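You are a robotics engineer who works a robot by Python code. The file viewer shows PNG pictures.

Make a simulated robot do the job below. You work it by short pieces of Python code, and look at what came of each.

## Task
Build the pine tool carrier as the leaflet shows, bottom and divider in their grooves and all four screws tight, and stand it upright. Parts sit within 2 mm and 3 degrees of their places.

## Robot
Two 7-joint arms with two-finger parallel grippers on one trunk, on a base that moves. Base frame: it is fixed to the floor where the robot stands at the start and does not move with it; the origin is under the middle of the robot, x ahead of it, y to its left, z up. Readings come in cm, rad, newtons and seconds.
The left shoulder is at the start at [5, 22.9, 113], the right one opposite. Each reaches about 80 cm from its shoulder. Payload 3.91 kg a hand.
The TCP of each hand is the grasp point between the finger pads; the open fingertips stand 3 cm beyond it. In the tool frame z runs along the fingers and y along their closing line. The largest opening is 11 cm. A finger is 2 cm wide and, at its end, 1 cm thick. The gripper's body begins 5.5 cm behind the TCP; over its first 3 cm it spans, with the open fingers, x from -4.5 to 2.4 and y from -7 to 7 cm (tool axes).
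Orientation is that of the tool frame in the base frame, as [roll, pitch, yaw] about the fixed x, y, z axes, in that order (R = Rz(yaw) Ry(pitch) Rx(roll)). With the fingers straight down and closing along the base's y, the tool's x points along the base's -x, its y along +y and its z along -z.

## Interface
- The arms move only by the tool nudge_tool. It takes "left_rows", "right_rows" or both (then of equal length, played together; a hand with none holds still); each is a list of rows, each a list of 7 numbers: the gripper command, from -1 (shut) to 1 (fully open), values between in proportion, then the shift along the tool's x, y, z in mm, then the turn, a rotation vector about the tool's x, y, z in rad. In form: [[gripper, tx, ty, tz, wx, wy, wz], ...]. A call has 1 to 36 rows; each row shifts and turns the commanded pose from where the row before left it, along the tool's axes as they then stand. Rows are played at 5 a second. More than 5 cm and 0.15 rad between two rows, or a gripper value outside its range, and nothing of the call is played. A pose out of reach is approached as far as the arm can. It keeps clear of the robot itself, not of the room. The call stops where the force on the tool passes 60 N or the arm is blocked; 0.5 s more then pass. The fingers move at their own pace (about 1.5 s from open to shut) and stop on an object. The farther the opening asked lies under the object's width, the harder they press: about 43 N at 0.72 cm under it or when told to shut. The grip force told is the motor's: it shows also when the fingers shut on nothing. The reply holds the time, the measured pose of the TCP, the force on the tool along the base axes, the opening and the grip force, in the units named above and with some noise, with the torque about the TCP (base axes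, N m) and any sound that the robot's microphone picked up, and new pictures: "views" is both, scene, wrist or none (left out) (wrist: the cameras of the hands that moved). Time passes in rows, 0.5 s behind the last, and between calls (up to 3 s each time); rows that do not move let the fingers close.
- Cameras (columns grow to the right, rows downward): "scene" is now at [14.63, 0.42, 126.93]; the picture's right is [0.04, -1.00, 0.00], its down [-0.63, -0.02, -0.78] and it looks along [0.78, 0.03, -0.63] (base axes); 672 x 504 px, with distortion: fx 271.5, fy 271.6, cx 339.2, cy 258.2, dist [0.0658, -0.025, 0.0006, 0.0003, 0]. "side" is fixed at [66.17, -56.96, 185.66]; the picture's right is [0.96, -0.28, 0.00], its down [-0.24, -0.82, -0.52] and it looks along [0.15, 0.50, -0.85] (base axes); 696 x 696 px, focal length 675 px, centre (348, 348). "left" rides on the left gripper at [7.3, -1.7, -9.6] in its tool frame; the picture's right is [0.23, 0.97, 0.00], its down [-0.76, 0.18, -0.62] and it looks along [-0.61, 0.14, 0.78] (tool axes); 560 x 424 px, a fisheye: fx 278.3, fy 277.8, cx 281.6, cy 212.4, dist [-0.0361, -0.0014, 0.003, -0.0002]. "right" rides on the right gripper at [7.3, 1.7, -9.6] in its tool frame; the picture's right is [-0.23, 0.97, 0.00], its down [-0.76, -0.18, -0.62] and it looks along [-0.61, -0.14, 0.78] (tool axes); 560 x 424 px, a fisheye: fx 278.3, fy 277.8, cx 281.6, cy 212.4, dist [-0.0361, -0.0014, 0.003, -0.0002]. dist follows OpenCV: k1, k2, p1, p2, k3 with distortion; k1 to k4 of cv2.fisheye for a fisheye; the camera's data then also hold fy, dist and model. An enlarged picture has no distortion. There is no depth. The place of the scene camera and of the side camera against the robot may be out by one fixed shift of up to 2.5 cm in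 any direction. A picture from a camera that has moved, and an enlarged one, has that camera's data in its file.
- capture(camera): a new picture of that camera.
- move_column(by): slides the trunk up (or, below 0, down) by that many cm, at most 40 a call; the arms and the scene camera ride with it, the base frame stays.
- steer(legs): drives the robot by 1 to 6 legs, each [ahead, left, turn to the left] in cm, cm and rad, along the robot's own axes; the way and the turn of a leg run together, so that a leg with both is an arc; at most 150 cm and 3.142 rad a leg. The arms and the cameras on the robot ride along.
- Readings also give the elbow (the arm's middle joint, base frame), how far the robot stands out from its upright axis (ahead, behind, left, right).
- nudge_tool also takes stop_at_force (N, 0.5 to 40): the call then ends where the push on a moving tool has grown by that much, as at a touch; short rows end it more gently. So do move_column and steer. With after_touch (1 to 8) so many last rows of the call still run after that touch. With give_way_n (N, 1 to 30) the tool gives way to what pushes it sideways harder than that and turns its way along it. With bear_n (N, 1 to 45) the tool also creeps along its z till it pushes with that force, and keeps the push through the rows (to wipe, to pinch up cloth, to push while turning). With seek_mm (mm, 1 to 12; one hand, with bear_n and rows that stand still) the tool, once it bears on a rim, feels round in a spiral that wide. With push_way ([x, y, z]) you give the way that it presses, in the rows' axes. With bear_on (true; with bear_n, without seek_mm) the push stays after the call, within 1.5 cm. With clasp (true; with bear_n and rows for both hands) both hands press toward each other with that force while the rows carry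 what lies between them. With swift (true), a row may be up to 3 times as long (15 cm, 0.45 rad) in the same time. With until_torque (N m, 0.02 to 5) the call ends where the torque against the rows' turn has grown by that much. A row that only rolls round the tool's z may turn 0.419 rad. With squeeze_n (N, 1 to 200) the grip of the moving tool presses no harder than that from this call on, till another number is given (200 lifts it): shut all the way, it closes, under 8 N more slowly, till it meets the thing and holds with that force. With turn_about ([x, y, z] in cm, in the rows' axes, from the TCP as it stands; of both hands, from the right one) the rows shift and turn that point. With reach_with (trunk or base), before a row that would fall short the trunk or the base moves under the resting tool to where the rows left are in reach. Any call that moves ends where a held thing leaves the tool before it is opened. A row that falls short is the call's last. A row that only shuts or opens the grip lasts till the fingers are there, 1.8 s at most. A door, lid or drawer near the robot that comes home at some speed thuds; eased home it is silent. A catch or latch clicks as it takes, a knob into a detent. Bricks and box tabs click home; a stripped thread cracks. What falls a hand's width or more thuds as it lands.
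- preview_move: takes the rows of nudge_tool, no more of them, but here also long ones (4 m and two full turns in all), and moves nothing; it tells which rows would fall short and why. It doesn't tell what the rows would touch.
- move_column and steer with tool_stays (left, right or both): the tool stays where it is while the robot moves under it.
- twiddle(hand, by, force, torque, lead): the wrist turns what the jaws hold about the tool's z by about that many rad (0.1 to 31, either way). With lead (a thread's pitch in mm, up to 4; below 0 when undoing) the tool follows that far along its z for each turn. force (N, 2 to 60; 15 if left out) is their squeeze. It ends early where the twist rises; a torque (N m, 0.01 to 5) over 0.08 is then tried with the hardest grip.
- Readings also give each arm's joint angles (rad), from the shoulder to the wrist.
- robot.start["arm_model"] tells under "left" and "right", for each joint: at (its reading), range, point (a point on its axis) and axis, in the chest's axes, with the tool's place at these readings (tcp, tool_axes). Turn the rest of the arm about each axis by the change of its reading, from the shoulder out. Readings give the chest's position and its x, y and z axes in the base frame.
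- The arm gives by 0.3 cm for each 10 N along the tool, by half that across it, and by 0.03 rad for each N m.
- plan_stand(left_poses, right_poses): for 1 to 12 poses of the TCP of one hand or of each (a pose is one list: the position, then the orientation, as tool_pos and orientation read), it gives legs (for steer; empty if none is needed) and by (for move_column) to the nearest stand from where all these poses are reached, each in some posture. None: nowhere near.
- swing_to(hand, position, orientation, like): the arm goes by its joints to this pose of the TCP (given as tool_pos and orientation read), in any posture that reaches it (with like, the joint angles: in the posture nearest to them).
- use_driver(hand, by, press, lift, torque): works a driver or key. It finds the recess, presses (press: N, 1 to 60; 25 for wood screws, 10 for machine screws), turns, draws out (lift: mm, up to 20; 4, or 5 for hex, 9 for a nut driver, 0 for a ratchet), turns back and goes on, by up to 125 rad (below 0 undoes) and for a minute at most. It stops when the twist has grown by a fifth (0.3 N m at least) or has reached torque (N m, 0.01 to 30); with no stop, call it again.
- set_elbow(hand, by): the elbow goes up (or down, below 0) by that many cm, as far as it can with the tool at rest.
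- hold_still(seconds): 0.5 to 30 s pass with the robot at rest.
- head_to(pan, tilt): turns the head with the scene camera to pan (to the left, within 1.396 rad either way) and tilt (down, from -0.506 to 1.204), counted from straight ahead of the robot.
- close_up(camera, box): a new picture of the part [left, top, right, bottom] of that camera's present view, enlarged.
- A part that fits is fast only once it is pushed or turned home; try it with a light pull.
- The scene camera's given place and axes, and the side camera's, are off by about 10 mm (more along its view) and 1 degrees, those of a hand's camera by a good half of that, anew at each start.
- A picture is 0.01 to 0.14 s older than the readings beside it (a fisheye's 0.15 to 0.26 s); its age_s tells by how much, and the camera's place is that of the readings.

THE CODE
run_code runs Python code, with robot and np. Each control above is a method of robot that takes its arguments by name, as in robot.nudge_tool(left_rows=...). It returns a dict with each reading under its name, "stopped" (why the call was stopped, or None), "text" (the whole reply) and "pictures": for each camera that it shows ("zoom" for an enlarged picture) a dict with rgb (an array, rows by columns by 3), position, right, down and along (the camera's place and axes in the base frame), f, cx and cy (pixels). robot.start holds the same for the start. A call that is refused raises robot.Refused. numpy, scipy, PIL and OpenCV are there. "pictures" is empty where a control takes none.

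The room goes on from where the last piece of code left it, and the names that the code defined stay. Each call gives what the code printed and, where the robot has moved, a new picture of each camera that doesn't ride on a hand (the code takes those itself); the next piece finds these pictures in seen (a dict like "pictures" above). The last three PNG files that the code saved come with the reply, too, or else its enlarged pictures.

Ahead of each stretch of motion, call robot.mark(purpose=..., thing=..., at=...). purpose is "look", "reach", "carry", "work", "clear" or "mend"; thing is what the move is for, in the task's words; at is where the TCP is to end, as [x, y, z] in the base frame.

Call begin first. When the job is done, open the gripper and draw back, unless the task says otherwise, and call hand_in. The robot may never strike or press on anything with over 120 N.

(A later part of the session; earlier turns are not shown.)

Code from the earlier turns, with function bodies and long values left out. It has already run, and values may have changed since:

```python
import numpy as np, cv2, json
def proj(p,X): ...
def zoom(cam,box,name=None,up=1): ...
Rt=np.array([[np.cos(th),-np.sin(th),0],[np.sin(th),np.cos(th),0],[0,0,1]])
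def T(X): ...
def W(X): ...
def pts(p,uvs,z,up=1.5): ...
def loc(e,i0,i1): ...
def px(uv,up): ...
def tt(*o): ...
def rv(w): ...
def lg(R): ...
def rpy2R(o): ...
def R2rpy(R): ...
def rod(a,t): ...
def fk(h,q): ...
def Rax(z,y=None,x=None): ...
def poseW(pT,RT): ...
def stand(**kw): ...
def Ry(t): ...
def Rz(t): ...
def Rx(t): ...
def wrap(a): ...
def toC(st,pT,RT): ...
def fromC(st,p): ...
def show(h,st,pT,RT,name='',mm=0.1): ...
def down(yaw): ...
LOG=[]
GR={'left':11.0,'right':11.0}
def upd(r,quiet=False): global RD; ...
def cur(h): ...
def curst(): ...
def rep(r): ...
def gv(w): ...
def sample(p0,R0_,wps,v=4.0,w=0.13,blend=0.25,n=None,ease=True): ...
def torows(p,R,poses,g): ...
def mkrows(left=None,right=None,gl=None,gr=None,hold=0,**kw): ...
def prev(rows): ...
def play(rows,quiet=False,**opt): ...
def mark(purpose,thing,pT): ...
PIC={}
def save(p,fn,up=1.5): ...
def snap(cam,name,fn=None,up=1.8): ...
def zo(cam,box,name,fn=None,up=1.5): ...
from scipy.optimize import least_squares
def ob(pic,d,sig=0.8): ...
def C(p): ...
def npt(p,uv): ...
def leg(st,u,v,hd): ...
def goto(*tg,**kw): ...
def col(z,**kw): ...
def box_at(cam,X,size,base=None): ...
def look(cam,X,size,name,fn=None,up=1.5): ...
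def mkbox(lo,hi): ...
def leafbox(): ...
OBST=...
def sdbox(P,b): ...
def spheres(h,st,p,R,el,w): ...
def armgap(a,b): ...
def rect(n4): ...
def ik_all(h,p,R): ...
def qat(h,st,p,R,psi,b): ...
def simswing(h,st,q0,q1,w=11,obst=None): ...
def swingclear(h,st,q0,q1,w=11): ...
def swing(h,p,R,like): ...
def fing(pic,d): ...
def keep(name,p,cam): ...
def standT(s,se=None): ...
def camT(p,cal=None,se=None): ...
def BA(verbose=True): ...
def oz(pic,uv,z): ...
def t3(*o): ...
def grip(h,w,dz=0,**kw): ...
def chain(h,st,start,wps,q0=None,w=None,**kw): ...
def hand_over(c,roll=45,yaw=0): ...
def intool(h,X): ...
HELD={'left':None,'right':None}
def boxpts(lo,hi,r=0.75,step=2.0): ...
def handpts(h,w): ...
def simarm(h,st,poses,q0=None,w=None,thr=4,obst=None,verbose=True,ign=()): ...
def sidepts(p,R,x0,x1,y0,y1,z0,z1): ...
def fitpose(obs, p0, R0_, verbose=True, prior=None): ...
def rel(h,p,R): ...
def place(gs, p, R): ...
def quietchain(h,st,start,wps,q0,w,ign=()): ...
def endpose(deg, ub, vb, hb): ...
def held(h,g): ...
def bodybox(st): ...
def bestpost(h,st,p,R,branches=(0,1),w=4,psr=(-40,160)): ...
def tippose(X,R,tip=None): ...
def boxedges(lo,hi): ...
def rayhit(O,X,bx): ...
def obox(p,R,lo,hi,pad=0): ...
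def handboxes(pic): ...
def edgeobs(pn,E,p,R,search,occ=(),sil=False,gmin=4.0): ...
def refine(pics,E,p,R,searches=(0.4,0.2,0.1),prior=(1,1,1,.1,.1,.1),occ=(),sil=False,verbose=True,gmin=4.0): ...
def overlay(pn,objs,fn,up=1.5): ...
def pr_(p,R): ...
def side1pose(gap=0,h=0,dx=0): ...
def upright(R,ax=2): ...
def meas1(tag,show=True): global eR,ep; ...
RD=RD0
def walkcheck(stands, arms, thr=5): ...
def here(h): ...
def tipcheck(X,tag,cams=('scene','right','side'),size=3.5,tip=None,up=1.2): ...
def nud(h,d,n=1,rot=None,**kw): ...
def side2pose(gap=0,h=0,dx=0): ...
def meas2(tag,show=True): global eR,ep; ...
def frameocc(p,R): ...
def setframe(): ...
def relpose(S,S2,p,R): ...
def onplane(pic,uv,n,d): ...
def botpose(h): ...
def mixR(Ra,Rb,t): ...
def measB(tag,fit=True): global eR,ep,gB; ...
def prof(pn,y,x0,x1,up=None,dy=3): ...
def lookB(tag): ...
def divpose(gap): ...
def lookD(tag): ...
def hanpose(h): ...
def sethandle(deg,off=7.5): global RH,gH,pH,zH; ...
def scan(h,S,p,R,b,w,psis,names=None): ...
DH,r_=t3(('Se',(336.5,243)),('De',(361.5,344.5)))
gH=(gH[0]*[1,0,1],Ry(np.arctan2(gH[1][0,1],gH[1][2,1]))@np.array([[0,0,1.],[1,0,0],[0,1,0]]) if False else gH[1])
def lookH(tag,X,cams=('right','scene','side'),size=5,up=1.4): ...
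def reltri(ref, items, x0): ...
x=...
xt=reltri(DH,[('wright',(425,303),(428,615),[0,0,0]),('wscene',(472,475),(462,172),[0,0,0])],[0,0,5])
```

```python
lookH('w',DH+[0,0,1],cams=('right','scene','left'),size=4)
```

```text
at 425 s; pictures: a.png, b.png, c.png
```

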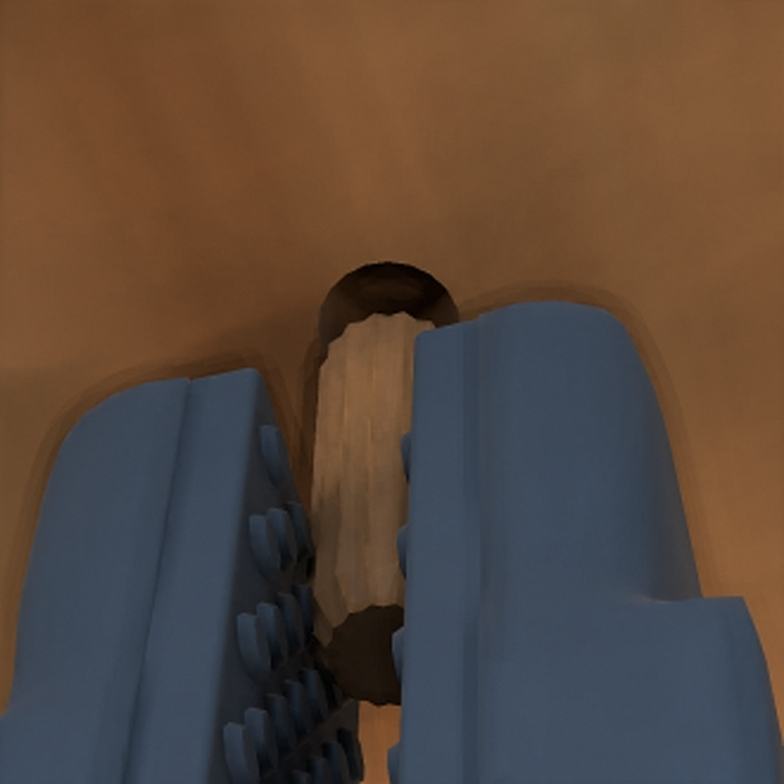

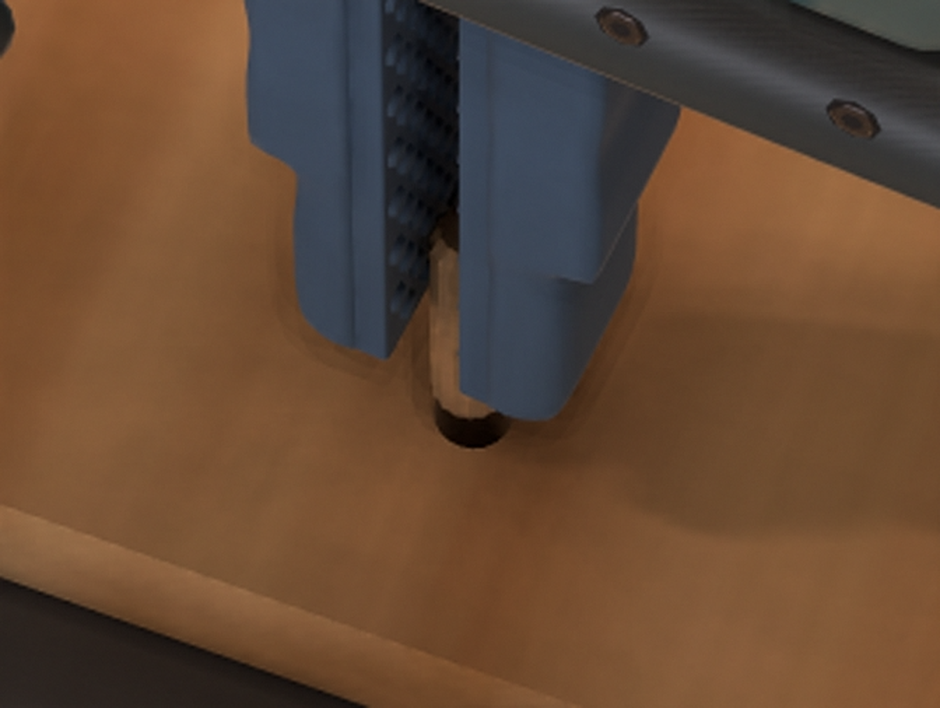

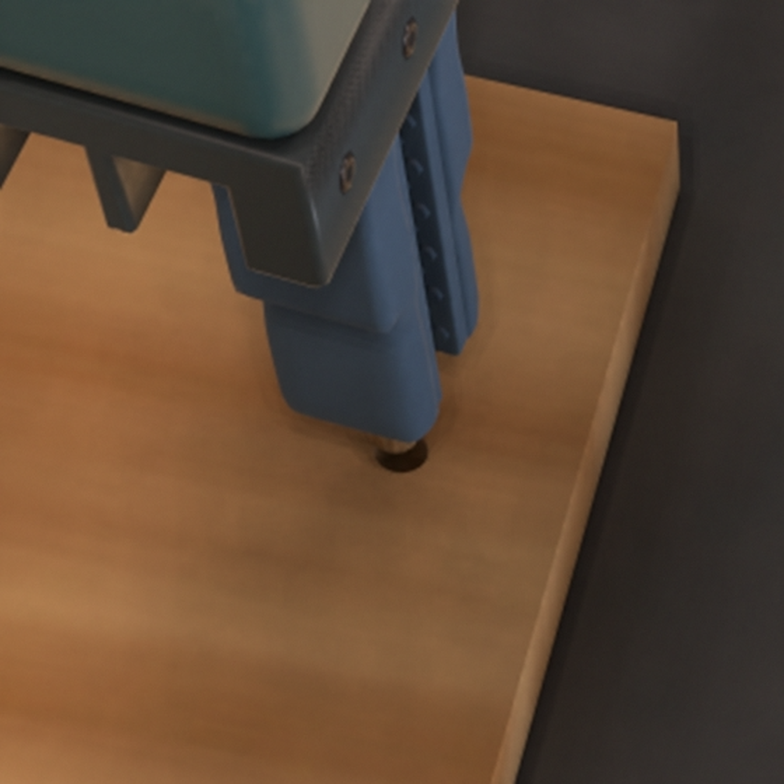

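```python
p,R=cur('right');z_d0=p[2]
mark('work','dowel',p-[0,0,1.5])
rows,ps=mkrows(right=[(p-[0,0,1.7],R,0.2)],ease=False);play(rows,stop_at_force=12)
print('sunk',z_d0-cur('right')[0][2]-0.4)
```

```text
t 427.8 stopped: stopped in row 9 (right hand): the force on the tool changed by as much as was asked; the commanded pose now lies on the row's line, as far along as the tool got | stand [ 23.4   9.6  15.4 125.8]
 L p[ 53.1   47.89 109.95] z[0.008, -0.882, -0.47] x[-0.007, -0.47, 0.882] w3.15 g42.8 F[-0.25 -0.59 -1.6 ] M[ 0.02 -0.01 -0.03]
    q[ 1.2   1.32 -1.35  1.64  2.56 -1.47  1.47] el[ 23.  64. 123.]
 R p[65.75 26.15 87.53] z[-0.001, -0.002, -1.0] x[-0.996, 0.086, 0.001] w0.63 g42.9 F[-0.82 -0.03 -1.8 ] M[0.02 0.04 0.01]
    q[ 1.29  0.01 -1.81  1.2  -1.76  1.24 -1.54] el[ 62.  -2. 117.]
  > right joints allow a turn about the tool's z of: [4.887, -1.396]
  > stopped in row 9 (right hand): the force on the tool changed by as much as was asked; the commanded pose now lies on the row's line, as far along as the tool got
sunk 0.7500000000000057
at 428 s; pictures: scene, side
```

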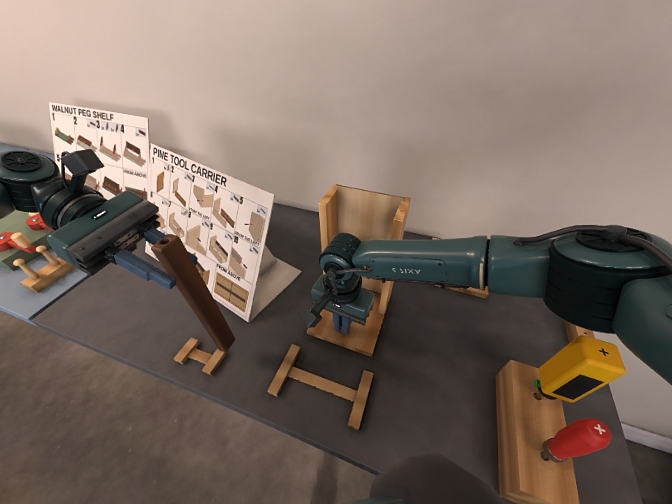

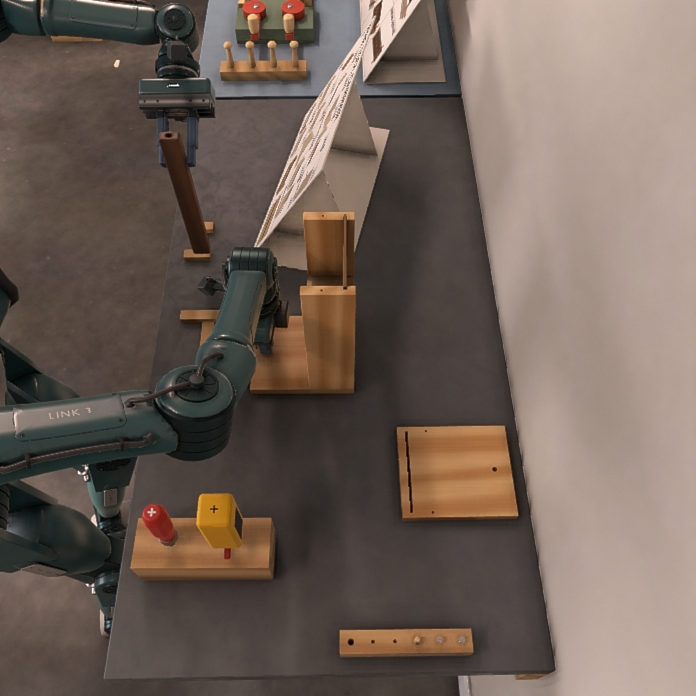

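```python
r=upd(robot.nudge_tool(right_rows=[[-1,0,0,0,0,0,0]]*10,bear_n=35))
print('sunk',z_d0-cur('right')[0][2]-0.4)
```

```text
t 430.0 stopped: None | stand [ 23.3   9.3  15.4 125.8]
 L p[ 52.93  47.69 110.04] z[0.008, -0.882, -0.47] x[-0.009, -0.47, 0.882] w3.15 g42.8 F[ 0.37 -0.2  -0.5 ] M[ 0.02 -0.03 -0.01]
    q[ 1.2   1.32 -1.35  1.64  2.56 -1.47  1.47] el[ 23.  64. 123.]
 R p[65.83 26.21 86.52] z[0.001, -0.001, -1.0] x[-0.996, 0.085, -0.001] w0.63 g42.5 F[-2.95 -7.1  34.1 ] M[-0.21  0.18  0.03]
    q[ 1.26  0.   -1.82  1.16 -1.77  1.23 -1.55] el[ 62.  -2. 116.]
  > right joints allow a turn about the tool's z of: [4.887, -1.396]
sunk 1.760000000000011
at 430 s; pictures: scene, side
```

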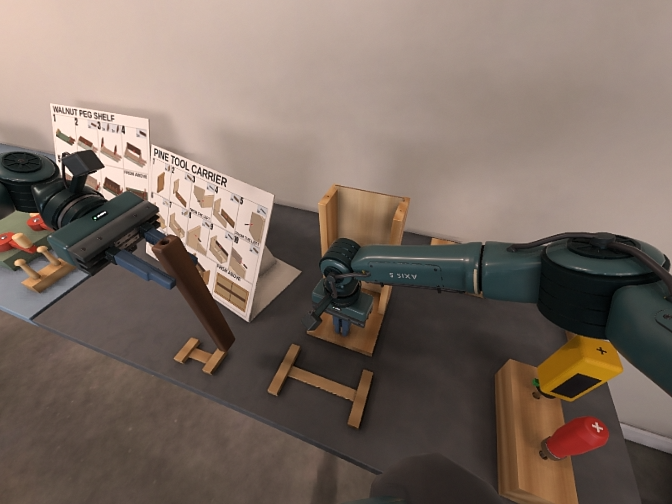

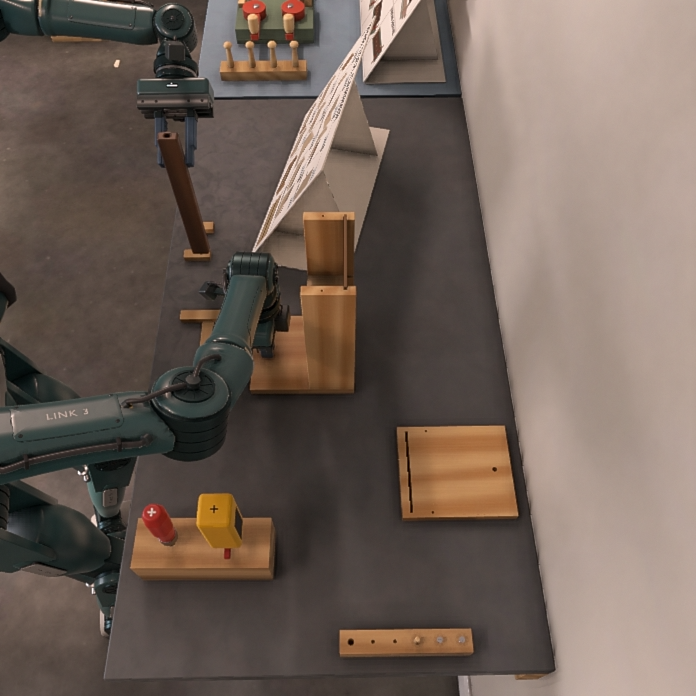

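```python
lookH('w2',DH+[0,0,1],cams=('right','scene'),size=4)
```

```text
at 430 s; pictures: a.png, b.png
```

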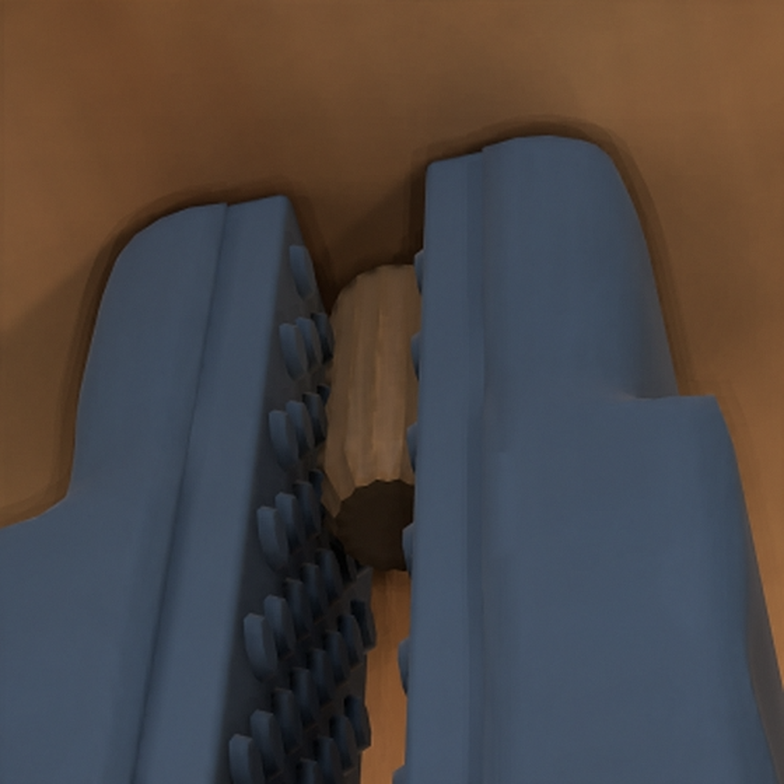

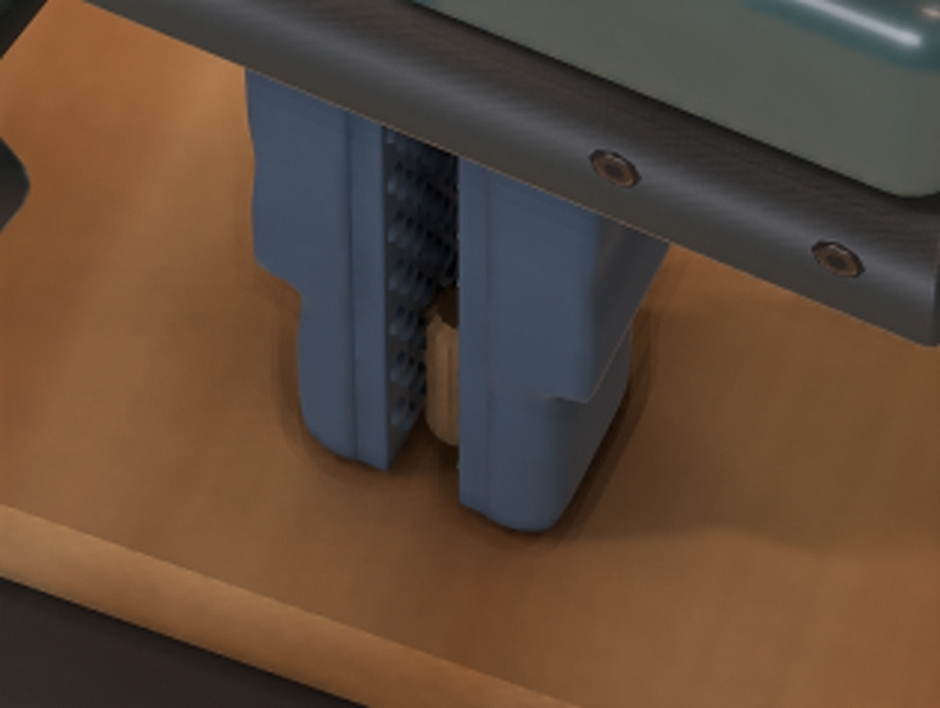

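```python
import inspect
lookH('d1a',np.array([65.8,26.1,85.0]),cams=('right','scene','side'),size=6)
print(cur('right'),cur('left'),curst())
```

```text
(array([65.83, 26.21, 86.52]), array([[-1.  ,  0.09,  0.  ],
       [ 0.09,  1.  , -0.  ],
       [-0.  , -0.  , -1.  ]])) (array([ 52.93,  47.69, 110.04]), array([[-0.01, -1.  ,  0.01],
       [-0.47, -0.  , -0.88],
       [ 0.88, -0.01, -0.47]])) (np.float64(23.33175508837927), np.float64(9.312899897233294), np.float64(15.37212042427358), np.float64(125.79))
at 430 s; pictures: a.png, b.png, c.png
```

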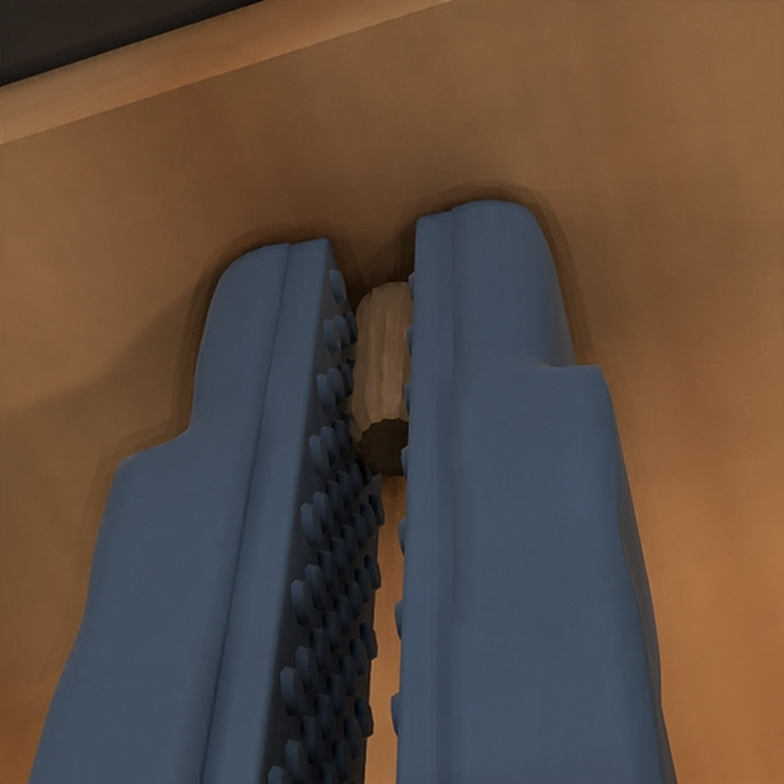

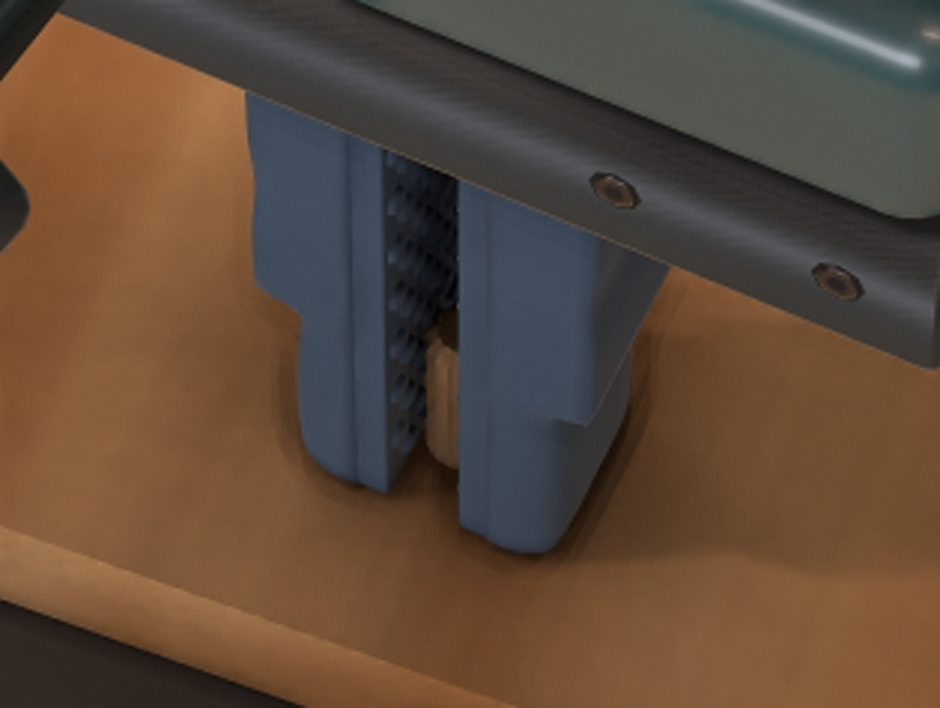

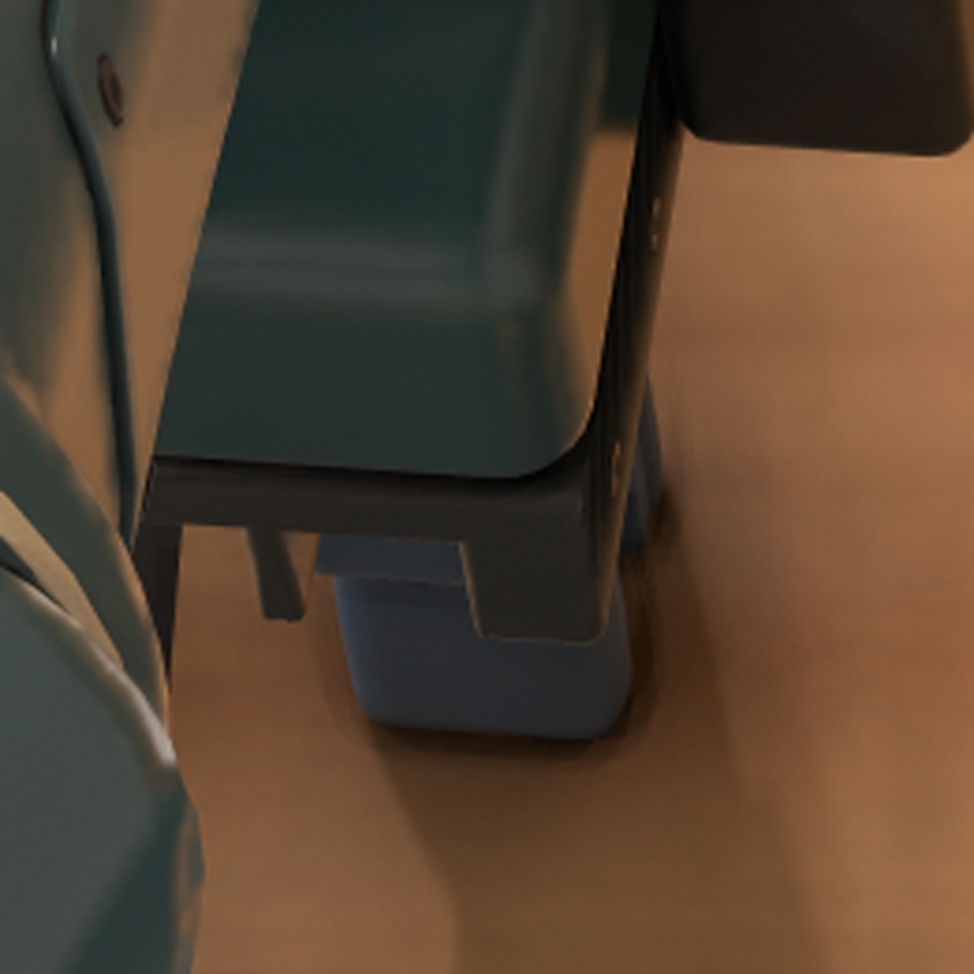

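```python
for pn in ['d1aright','d1ascene']:
    up=PIC[pn].get('up',1)
    for z in [83.5,84,84.5,85,85.3,85.5,85.8]:
        print(pn,z,np.round(proj(C(pn),[np.array([65.83,26.21,z])])*up,0), np.round(proj(C(pn),[np.array([65.43,26.21,z])])*up,0))
print(RD.get('right_force'),{k:RD[k] for k in RD if 'right' in k})
```

```text
d1aright 83.5 [[413. 312.]] [[398. 274.]]
d1aright 84 [[412. 341.]] [[397. 302.]]
d1aright 84.5 [[411. 372.]] [[396. 333.]]
d1aright 85 [[410. 405.]] [[394. 365.]]
d1aright 85.3 [[410. 426.]] [[394. 385.]]
d1aright 85.5 [[410. 440.]] [[393. 399.]]
d1aright 85.8 [[409. 462.]] [[392. 421.]]
d1ascene 83.5 [[456. 423.]] [[442. 456.]]
d1ascene 84 [[456. 397.]] [[442. 430.]]
d1ascene 84.5 [[456. 370.]] [[442. 404.]]
d1ascene 85 [[456. 344.]] [[441. 377.]]
d1ascene 85.3 [[456. 327.]] [[441. 361.]]
d1ascene 85.5 [[456. 316.]] [[441. 350.]]
d1ascene 85.8 [[456. 300.]] [[441. 334.]]
[-4.8, -6.0, 34.1] {'right_tool_pos': [70.52, 6.91, 86.52], 'right_orientation': [-3.141, 0.001, 2.775], 'right_force': [-4.8, -6.0, 34.1], 'right_wrist_torque': [-0.15, 0.23, 0.03], 'right_width': 0.63, 'right_gripper_force': 42.5, 'right_joint angles': [1.262, 0.0, -1.824, 1.161, -1.766, 1.225, -1.555], 'right_elbow': [59.32, -18.99, 116.19], "right joints allow a turn about the tool's z of": [4.887, -1.396], 'stopped in row 6 (right hand)': "the force on the tool changed by as much as was asked; the commanded pose now lies on the row's line, as far along as the tool got", 'right_mean force': [-3.61, -4.77, 24.22], 'stopped in row 11 (right hand)': "the force on the tool changed by as much as was asked; the commanded pose now lies on the row's line, as far along as the tool got", 'stopped in row 9 (right hand)': "the force on the tool changed by as much as was asked; the commanded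 pose now lies on the row's line, as far along as the tool got"}
at 430 s; pictures: none, as the robot has not moved
```

```python
mark('work','dowel',np.array([65.83,26.21,86.7]))
p,R=cur('right')
g=gv(GR['right'])
r=upd(robot.nudge_tool(right_rows=[[g,0,0,-3.5,0,0,0]]*3+[[g,0,0,0,0,0,0]]*3))
print(cur('right')[0],r.get('right_mean force'))
```

```text
t 431.3 stopped: None | stand [ 23.3   9.4  15.4 125.8]
 L p[ 53.07  47.77 109.95] z[0.008, -0.882, -0.47] x[-0.008, -0.47, 0.882] w3.15 g42.8 F[-0.4  -0.43 -0.4 ] M[0.01 0.03 0.  ]
    q[ 1.21  1.32 -1.35  1.64  2.56 -1.47  1.47] el[ 23.  64. 123.]
 R p[65.83 26.21 86.52] z[0.001, -0.001, -1.0] x[-0.996, 0.085, -0.001] w0.63 g43.2 F[-0.55 -4.22 11.9 ] M[-0.02  0.12 -0.02]
    q[ 1.26  0.   -1.83  1.17 -1.77  1.23 -1.55] el[ 62.  -2. 116.]
  > right joints allow a turn about the tool's z of: [4.887, -1.396]
[65.83 26.21 86.52] [-1.92, -3.36, 11.64]
at 431 s; pictures: scene, side
```

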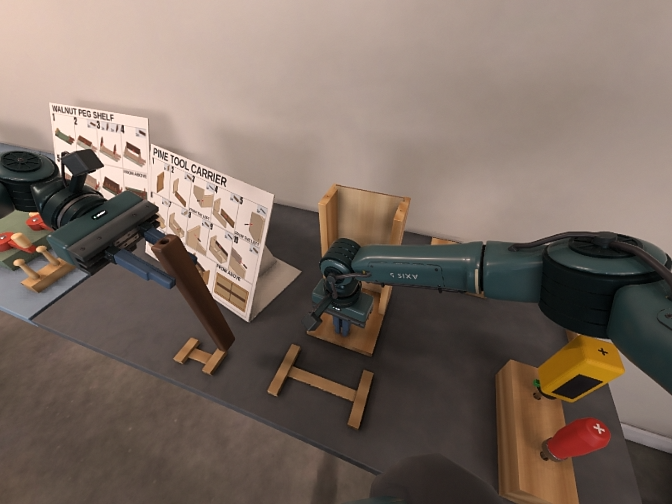

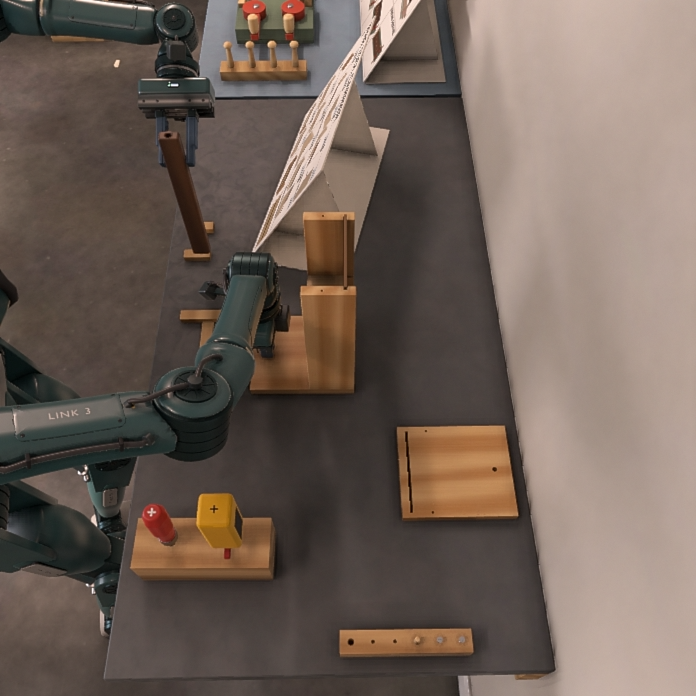

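```python
Fb=np.array([-1.9,-3.4,0]);FT=Rt.T@Fb
p,R=cur('right');d=FT*0.02+np.array([0,0,0.75]);t=R.T@d*10/3
r=upd(robot.nudge_tool(right_rows=[[g,*[float(x) for x in t],0,0,0]]*3+[[g,0,0,0,0,0,0]]*3))
print(cur('right')[0],r.get('right_mean force'))
lookH('d1b',np.array([65.8,26.1,85.0]),cams=('right','scene'),size=6)
```

```text
t 432.6 stopped: None | stand [ 23.5   9.6  15.4 125.8]
 L p[ 53.17  47.85 110.01] z[0.008, -0.884, -0.468] x[-0.007, -0.468, 0.884] w3.15 g43.1 F[ 0.59  0.48 -1.5 ] M[ 0.04 -0.01 -0.01]
    q[ 1.21  1.32 -1.35  1.64  2.56 -1.47  1.47] el[ 23.  64. 123.]
 R p[65.9  26.11 86.62] z[-0.004, 0.001, -1.0] x[-0.996, 0.085, 0.004] w0.63 g43.4 F[ 1.12  1.16 -4.  ] M[0.05 0.19 0.07]
    q[ 1.27  0.01 -1.82  1.18 -1.76  1.23 -1.55] el[ 62.  -2. 116.]
  > right joints allow a turn about the tool's z of: [4.887, -1.396]
[65.9  26.11 86.62] [0.68, -0.18, -3.13]
at 433 s; pictures: scene, side, a.png, b.png
```

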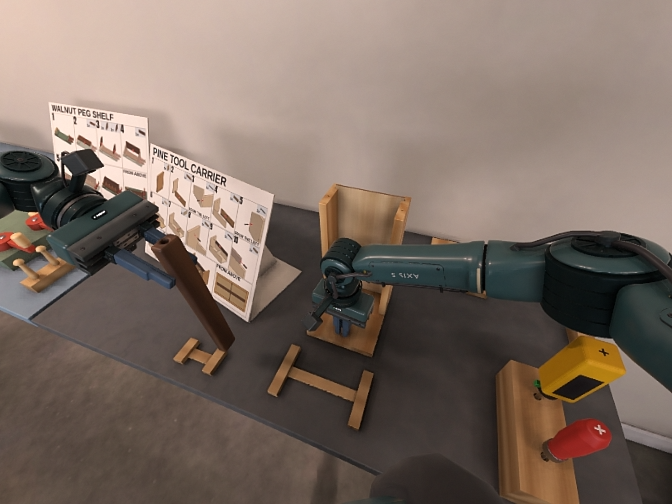

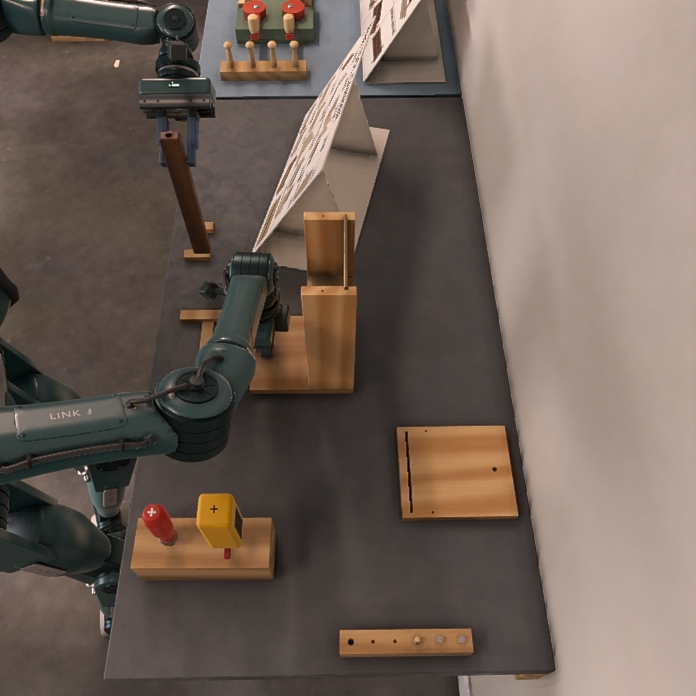

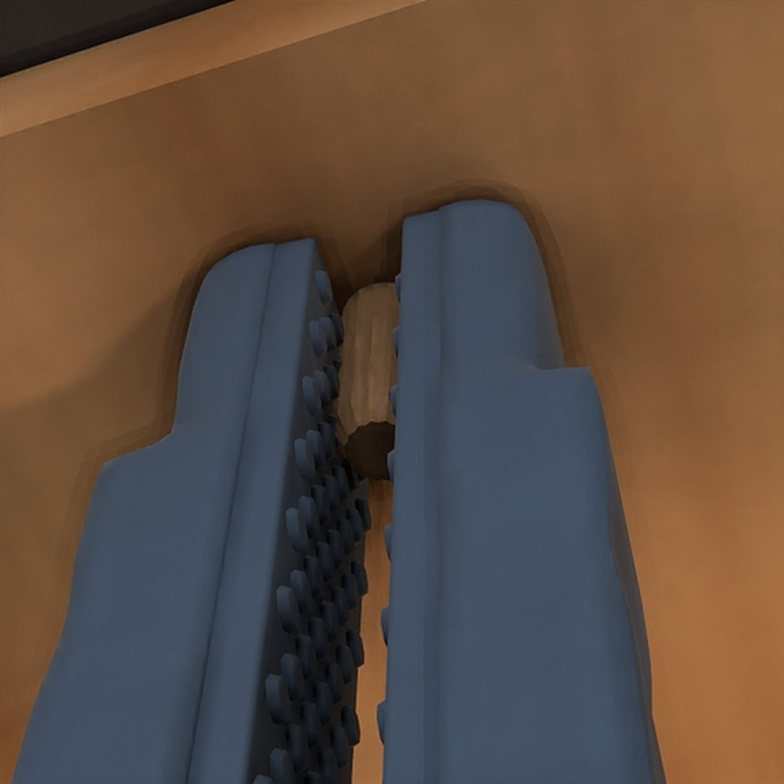

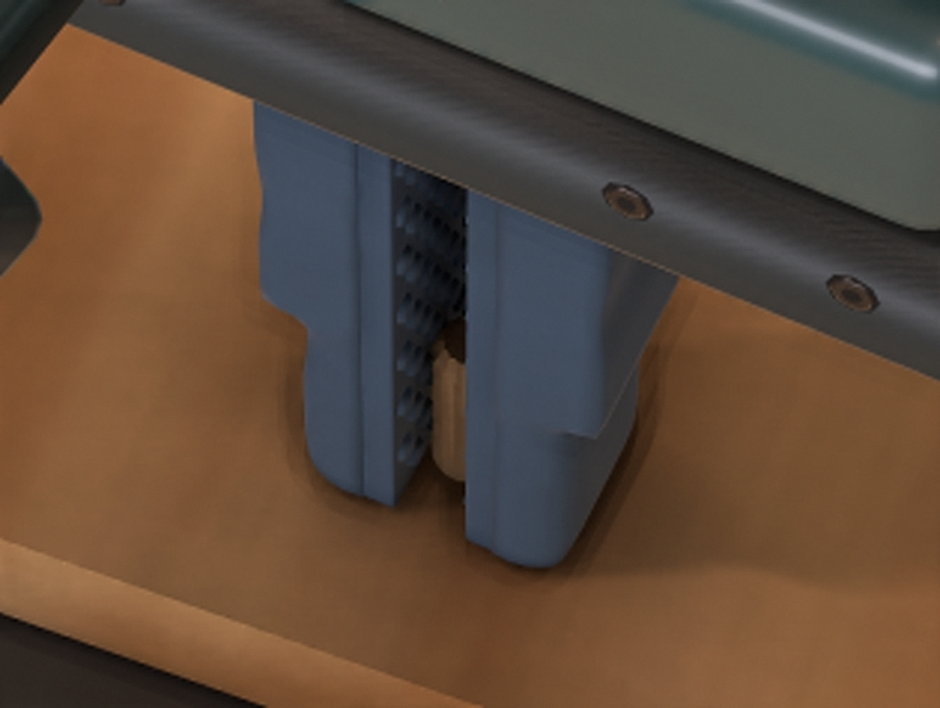

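```python
print(LOG[-1].keys())
RD0=RD
for L_ in LOG[-22:]:
    RD={**RD,**L_}
    print(round(L_.get('time',0),1),np.round(curst(),1),'R',np.round(cur('right')[0],1),np.round(cur('right')[1][:,0],2),RD['right_width'],np.round(RD['right_joint angles'],2),'L',np.round(cur('left')[0],1))
RD=RD0
print(OBST.keys()); print(HELD.keys()); print(gH)
```

```text
dict_keys(['stopped', 'text', 'clock', 'left_tool_pos', 'left_orientation', 'left_force', 'left_mean force', 'left_wrist_torque', 'left_width', 'left_gripper_force', 'left_joint angles', 'left_elbow', 'right_tool_pos', 'right_orientation', 'right_force', 'right_mean force', 'right_wrist_torque', 'right_width', 'right_gripper_force', 'right_joint angles', 'right_elbow', "right joints allow a turn about the tool's z of", 'trunk travel left (down, up)', 'robot x, y, heading', 'stands out', 'chest position', 'chest axes', 'head pan, tilt'])
0 [ -5.6  12.1  -3.2 120.5] R [ 30.3 -18.2 112.1] [ 1.   -0.06 -0.  ] 4.17 [ 0.91  1.49 -1.13  1.78 -0.04  1.28 -0.21] L [64.9 26.1 97.2]
0 [ -5.6  12.1  -3.2 120.5] R [ 30.3 -18.2 112.1] [ 1.   -0.06 -0.  ] 4.17 [ 0.91  1.49 -1.13  1.78 -0.04  1.28 -0.21] L [66.1 26.  97.1]
0 [ -5.6  12.1  -3.2 120.5] R [ 30.3 -18.2 112.1] [ 1.   -0.06 -0.  ] 4.17 [ 0.91  1.49 -1.13  1.78 -0.04  1.28 -0.21] L [71.  26.1 97. ]
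0 [ -5.6  12.1  -3.2 120.4] R [ 30.2 -18.2 112.1] [ 1.   -0.06 -0.  ] 4.17 [ 0.91  1.49 -1.13  1.78 -0.04  1.28 -0.21] L [61.9 26.1 98. ]
0 [ -5.6  12.1  -3.2 120.4] R [ 30.2 -18.2 112.1] [ 1.   -0.06 -0.  ] 4.17 [ 0.91  1.49 -1.13  1.78 -0.04  1.28 -0.21] L [39.3 51.8 94.2]
0 [ -5.8  12.1  -3.2 126. ] R [ 30.3 -18.3 117.6] [ 1.   -0.06 -0.  ] 4.17 [ 0.92  1.49 -1.14  1.78 -0.04  1.28 -0.21] L [39.3 51.8 99.6]
0 [ 23.6   9.5  15.4 126. ] R [ 67.2  -7.8 117.7] [ 0.97  0.26 -0.  ] 4.17 [ 0.92  1.49 -1.14  1.78 -0.04  1.28 -0.21] L [53.5 61.4 99.6]
0 [ 23.6   9.5  15.4 126. ] R [ 67.3  -7.8 117.7] [ 0.97  0.26 -0.  ] 4.17 [ 0.92  1.49 -1.14  1.78 -0.04  1.28 -0.21] L [53.5 61.4 99.7]
0 [ 23.6   9.5  15.4 126. ] R [ 63.2  -8.8 107.1] [-0.01  1.    0.  ] 4.17 [ 1.17  1.26 -1.11  2.28 -1.62  1.7  -0.33] L [53.5 61.4 99.7]
0 [ 23.4   9.6  15.4 126. ] R [63.4 -8.7 99.9] [-0.01  1.    0.  ] 4.17 [ 1.05  1.25 -1.25  2.25 -1.81  1.52 -0.34] L [53.5 61.4 99.7]
0 [ 23.4   9.6  15.4 126. ] R [ 63.3  -8.6 100. ] [-0.01  1.    0.  ] 6.5 [ 1.05  1.25 -1.25  2.25 -1.81  1.52 -0.34] L [53.5 61.4 99.7]
0 [ 23.4   9.5  15.4 126. ] R [ 79.8 -21.   90.6] [-0.  1. -0.] 2.57 [ 0.97  1.12 -1.25  1.39 -1.79  1.31 -1.04] L [53.5 61.4 99.7]
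0 [ 23.4   9.5  15.4 126. ] R [ 79.7 -21.   88.4] [-0.  1. -0.] 2.57 [ 0.94  1.09 -1.26  1.35 -1.8   1.26 -1.05] L [54.  68.8 85.5]
0 [ 23.4   9.5  15.4 126. ] R [ 79.7 -21.   88.4] [-0.  1. -0.] 0.63 [ 0.94  1.09 -1.26  1.35 -1.8   1.26 -1.05] L [54.  68.8 85.5]
0 [ 23.4   9.5  15.4 125.6] R [65.9 26.2 90.4] [-1.    0.08  0.  ] 0.63 [ 1.17  0.05 -1.54  1.26 -1.95  1.46 -1.56] L [ 53.1  47.9 109.9]
0 [ 23.4   9.5  15.4 125.6] R [65.9 26.1 90.4] [-1.    0.09  0.  ] 0.63 [ 1.18  0.05 -1.54  1.26 -1.95  1.46 -1.56] L [ 53.1  47.9 109.9]
0 [ 23.4   9.6  15.4 125.8] R [65.9 26.1 90.4] [-1.    0.09  0.  ] 0.63 [ 1.34  0.03 -1.79  1.26 -1.73  1.29 -1.52] L [ 53.1  47.9 109.9]
0 [ 23.4   9.6  15.4 125.8] R [65.8 26.  88.7] [-1.    0.09  0.  ] 0.63 [ 1.31  0.02 -1.81  1.23 -1.75  1.26 -1.53] L [ 53.1  47.9 109.9]
0 [ 23.4   9.6  15.4 125.8] R [65.7 26.1 87.5] [-1.    0.09  0.  ] 0.63 [ 1.29  0.01 -1.82  1.2  -1.76  1.24 -1.54] L [ 53.1  47.9 110. ]
0 [ 23.3   9.3  15.4 125.8] R [65.8 26.2 86.5] [-1.    0.09 -0.  ] 0.63 [ 1.26  0.   -1.82  1.16 -1.77  1.23 -1.56] L [ 52.9  47.7 110. ]
0 [ 23.3   9.4  15.4 125.8] R [65.8 26.2 86.5] [-1.    0.09 -0.  ] 0.63 [ 1.26  0.   -1.83  1.17 -1.77  1.23 -1.55] L [ 53.1  47.8 110. ]
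0 [ 23.5   9.6  15.4 125.8] R [65.9 26.1 86.6] [-1.    0.09  0.  ] 0.63 [ 1.27  0.01 -1.82  1.18 -1.76  1.23 -1.55] L [ 53.2  47.8 110. ]
dict_keys(['table', 'wall', 'block', 'red', 'leaf', 'rack', 'end2', 'end1', 'side1', 'side2', 'spacers', 'div', 'bot', 'dvd', 'yel'])
dict_keys(['left', 'right'])
(array([-6.6 ,  0.  ,  6.19]), array([[-0.01, -0.88, -0.47],
       [-1.  ,  0.01,  0.  ],
       [ 0.  ,  0.47, -0.88]]))
at 433 s; pictures: none, as the robot has not moved
```

```python
st=curst();pR,RR=cur('right')
print({k:np.round(v[0],1) if False else None for k,v in OBST.items()}.keys())
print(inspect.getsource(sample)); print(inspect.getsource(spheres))
D2=np.array([88.75,-20.95,88.35])
print(bestpost('right',st,D2,down(90)))
HR=HELD.pop('right')
wps=[(pR+[0,0,5],RR),(np.array([65,12,96.]),down(160)),(np.array([76,-4,98.]),down(125)),(D2+[-1,1,5],down(92)),(D2+[0,0,2.3],down(90))]
o,e,q=chain('right',st,(pR,RR),wps,w=2.6)
for k in range(0,len(o),3): print(k,np.round(o[k][0],2),np.round(o[k][1]),round(o[k][2]))
```

```text
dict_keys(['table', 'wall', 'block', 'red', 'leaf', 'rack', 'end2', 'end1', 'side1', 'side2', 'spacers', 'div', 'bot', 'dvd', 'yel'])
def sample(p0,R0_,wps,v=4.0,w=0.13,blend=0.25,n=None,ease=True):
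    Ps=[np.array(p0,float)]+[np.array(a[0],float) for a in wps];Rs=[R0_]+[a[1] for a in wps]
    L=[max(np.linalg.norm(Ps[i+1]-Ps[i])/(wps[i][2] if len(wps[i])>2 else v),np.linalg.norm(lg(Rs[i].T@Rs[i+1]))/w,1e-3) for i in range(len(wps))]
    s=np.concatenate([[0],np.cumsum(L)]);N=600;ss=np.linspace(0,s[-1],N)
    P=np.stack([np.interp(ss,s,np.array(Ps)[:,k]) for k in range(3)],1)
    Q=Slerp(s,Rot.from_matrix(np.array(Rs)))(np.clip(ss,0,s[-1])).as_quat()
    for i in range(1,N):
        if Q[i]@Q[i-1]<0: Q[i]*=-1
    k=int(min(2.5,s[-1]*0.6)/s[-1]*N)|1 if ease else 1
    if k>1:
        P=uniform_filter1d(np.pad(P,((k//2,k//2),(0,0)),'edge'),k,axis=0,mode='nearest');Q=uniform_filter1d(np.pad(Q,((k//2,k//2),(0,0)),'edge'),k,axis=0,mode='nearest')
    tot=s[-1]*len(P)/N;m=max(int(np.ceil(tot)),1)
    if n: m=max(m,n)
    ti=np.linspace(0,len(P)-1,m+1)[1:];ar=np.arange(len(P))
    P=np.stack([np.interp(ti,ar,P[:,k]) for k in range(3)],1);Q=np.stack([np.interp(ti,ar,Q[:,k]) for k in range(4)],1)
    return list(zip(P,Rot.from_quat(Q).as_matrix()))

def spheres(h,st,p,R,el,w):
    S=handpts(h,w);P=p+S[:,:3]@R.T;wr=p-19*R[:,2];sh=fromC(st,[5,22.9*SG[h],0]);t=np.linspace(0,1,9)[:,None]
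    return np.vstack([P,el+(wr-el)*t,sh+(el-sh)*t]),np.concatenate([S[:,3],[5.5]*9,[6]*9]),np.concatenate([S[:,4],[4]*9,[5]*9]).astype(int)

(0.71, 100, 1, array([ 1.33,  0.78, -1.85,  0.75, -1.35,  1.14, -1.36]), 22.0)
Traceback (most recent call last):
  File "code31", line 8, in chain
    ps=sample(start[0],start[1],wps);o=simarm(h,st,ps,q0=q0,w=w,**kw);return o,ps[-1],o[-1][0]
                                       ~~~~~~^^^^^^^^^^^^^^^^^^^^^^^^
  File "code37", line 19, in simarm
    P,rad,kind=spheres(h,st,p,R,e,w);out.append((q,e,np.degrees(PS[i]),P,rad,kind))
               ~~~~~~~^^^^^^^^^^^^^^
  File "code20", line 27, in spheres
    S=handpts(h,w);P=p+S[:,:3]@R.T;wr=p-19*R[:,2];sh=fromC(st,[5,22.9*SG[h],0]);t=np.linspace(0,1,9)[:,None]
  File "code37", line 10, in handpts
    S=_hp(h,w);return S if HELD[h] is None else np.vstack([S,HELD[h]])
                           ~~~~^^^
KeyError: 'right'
at 433 s; pictures: none, as the robot has not moved
```

```python
HELD['right']=None
o,e,q=chain('right',st,(pR,RR),wps,w=2.6)
for k in range(0,len(o),3): print(k,np.round(o[k][0],2),np.round(o[k][1]),round(o[k][2]))
pL,RL=cur('left')
pP,RP=place(gH,*hanpose(2.4));print(pP,RP)
wl=[(pP+[-3,3,4],RP),(pP,RP)]
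ol,e,q=chain('left',st,(pL,RL),wl)
print(held('left',gH))
```

```text
right n 19 end q [ 1.34  0.82 -1.77  0.82 -1.43  1.2  -1.32] el [ 61. -26. 120.] psi 95 min margin 0.42 maxstep 0.17 {('table', 'finger'): (2.4, 0), ('end1', 'finger'): (0.9, 0), ('side1', 'body'): (1.4, 5), ('side1', 'wrist'): (1.4, 3), ('side1', 'forearm'): (2.1, 2), ('side2', 'body'): (2.2, 0), ('side2', 'wrist'): (3.0, 0), ('side2', 'forearm'): (3.8, 0), ('dvd', 'body'): (2.2, 1), ('dvd', 'wrist'): (3.2, 0), ('yel', 'body'): (3.0, 10), ('rack', 'finger'): (1.3, 18)}
0 [ 1.28  0.02 -1.82  1.2  -1.76  1.24 -1.54] [ 63.  -2. 116.] 107
3 [ 1.4   0.22 -1.78  1.53 -1.73  1.32 -1.35] [ 65.  -8. 120.] 107
6 [ 1.46  0.57 -1.78  1.84 -1.74  1.33 -1.16] [ 64. -19. 122.] 104
9 [ 1.49  0.83 -1.76  1.79 -1.68  1.34 -1.12] [ 62. -26. 124.] 98
12 [ 1.49  0.96 -1.77  1.57 -1.62  1.3  -1.14] [ 59. -29. 124.] 94
15 [ 1.43  0.94 -1.77  1.16 -1.52  1.25 -1.21] [ 60. -29. 123.] 93
18 [ 1.34  0.82 -1.77  0.82 -1.43  1.2  -1.32] [ 61. -26. 120.] 95
[ 65.76  28.48 108.1 ] [[-0.01 -1.   -0.  ]
 [-0.47  0.   -0.88]
 [ 0.88 -0.01 -0.47]]
left n 9 end q [ 1.25  0.76 -1.38  1.56  2.38 -1.1   1.78] el [ 39.  58. 119.] psi 82 min margin 0.30 maxstep 0.10 {('side2', 'body'): (0.8, 8), ('end1', 'held'): (2.4, 8), ('table', 'held'): (3.9, 8), ('side2', 'finger'): (3.9, 8)}
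(array([ 53.26,  45.46, 101.28]), array([[ 1.,  0., -0.],
       [ 0.,  0.,  1.],
       [ 0., -1.,  0.]]))
at 433 s; pictures: none, as the robot has not moved
```

```python
wps=[(pR+[-0.6,0,5],RR),(np.array([62.5,13,97.]),down(165)),(np.array([70,3,99.]),down(140)),(np.array([80,-5,98.]),down(118)),(D2+[-1,1,5],down(92)),(D2+[0,0,2.3],down(90))]
rows,poses=mkrows(left=wl,right=wps,gr=2.6)
a=simarm('right',st,poses['right'],w=2.6);b=simarm('left',st,poses['left'])
print([round(armgap(a[k:k+1],b[k:k+1]),1) if False else None for k in range(1)])
```

```text
right n 20 end q [ 1.34  0.82 -1.77  0.82 -1.43  1.2  -1.32] el [ 61. -26. 120.] psi 95 min margin 0.42 maxstep 0.16 {('table', 'finger'): (2.4, 0), ('end1', 'finger'): (0.9, 0), ('side1', 'body'): (3.3, 0), ('side1', 'wrist'): (2.8, 2), ('side1', 'forearm'): (2.5, 0), ('side2', 'body'): (2.3, 0), ('side2', 'wrist'): (3.1, 0), ('side2', 'forearm'): (3.9, 0), ('dvd', 'body'): (2.3, 0), ('dvd', 'wrist'): (3.3, 0), ('yel', 'body'): (3.5, 10), ('rack', 'finger'): (1.3, 19)}
left n 20 end q [ 1.21  0.76 -1.33  1.56  2.35 -1.12  1.8 ] el [ 39.  58. 118.] psi 80 min margin 0.30 maxstep 0.04 {('end1', 'held'): (2.4, 19), ('side2', 'body'): (0.8, 19), ('side2', 'finger'): (3.9, 19), ('table', 'held'): (3.9, 19)}
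[None]
at 433 s; pictures: none, as the robot has not moved
```

```python
print(armgap(a,b))
if armgap(a,b)[0]>3:
    mark('clear','dowel',pR)
    r=upd(robot.nudge_tool(right_rows=[[g,0,0,1.5,0,0,0],[gv(2.6),0,0,0,0,0,0]]),quiet=True);GR['right']=2.6
    pR,RR=cur('right');print(pR,RD['right_width'],RD['right_force'])
    wps[0]=(pR+[-0.6,0,5],RR)
    mark('carry','handle',pP)
    rows,poses=mkrows(left=wl,right=wps,gr=2.6)
    print(prev(rows))
    r=play(rows)
```

```text
(13.1, 'cam', 'held')
[65.79 26.03 86.48] 2.62 [-0.5, -0.6, 0.1]
preview: every row is in reach
{'stopped': None, 'text': 'every row is in reach', 'every row is in reach': '', 'pictures': {}}
t 437.9 stopped: None | stand [ 23.5   9.6  15.4 125.8]
 L p[ 65.63  28.32 108.08] z[0.007, -0.883, -0.469] x[-0.006, -0.47, 0.883] w3.15 g43.0 F[-0.56  0.15 -1.3 ] M[ 0.02 -0.01  0.  ]
    q[ 1.26  0.77 -1.4   1.58  2.39 -1.08  1.78] el[ 39.  58. 119.]
 R p[ 88.62 -20.9   90.8 ] z[-0.004, -0.006, -1.0] x[0.006, 1.0, -0.006] w2.62 g0.1 F[-0.76  0.82 -0.2 ] M[ 0.02 -0.   -0.01]
    q[ 1.31  0.82 -1.69  0.82 -1.49  1.23 -1.31] el[ 61. -26. 120.]
  > left joints allow a turn about the tool's z of: [5.061, -1.396]
  > right joints allow a turn about the tool's z of: [4.189, -1.571]
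at 438 s; pictures: scene, side
```

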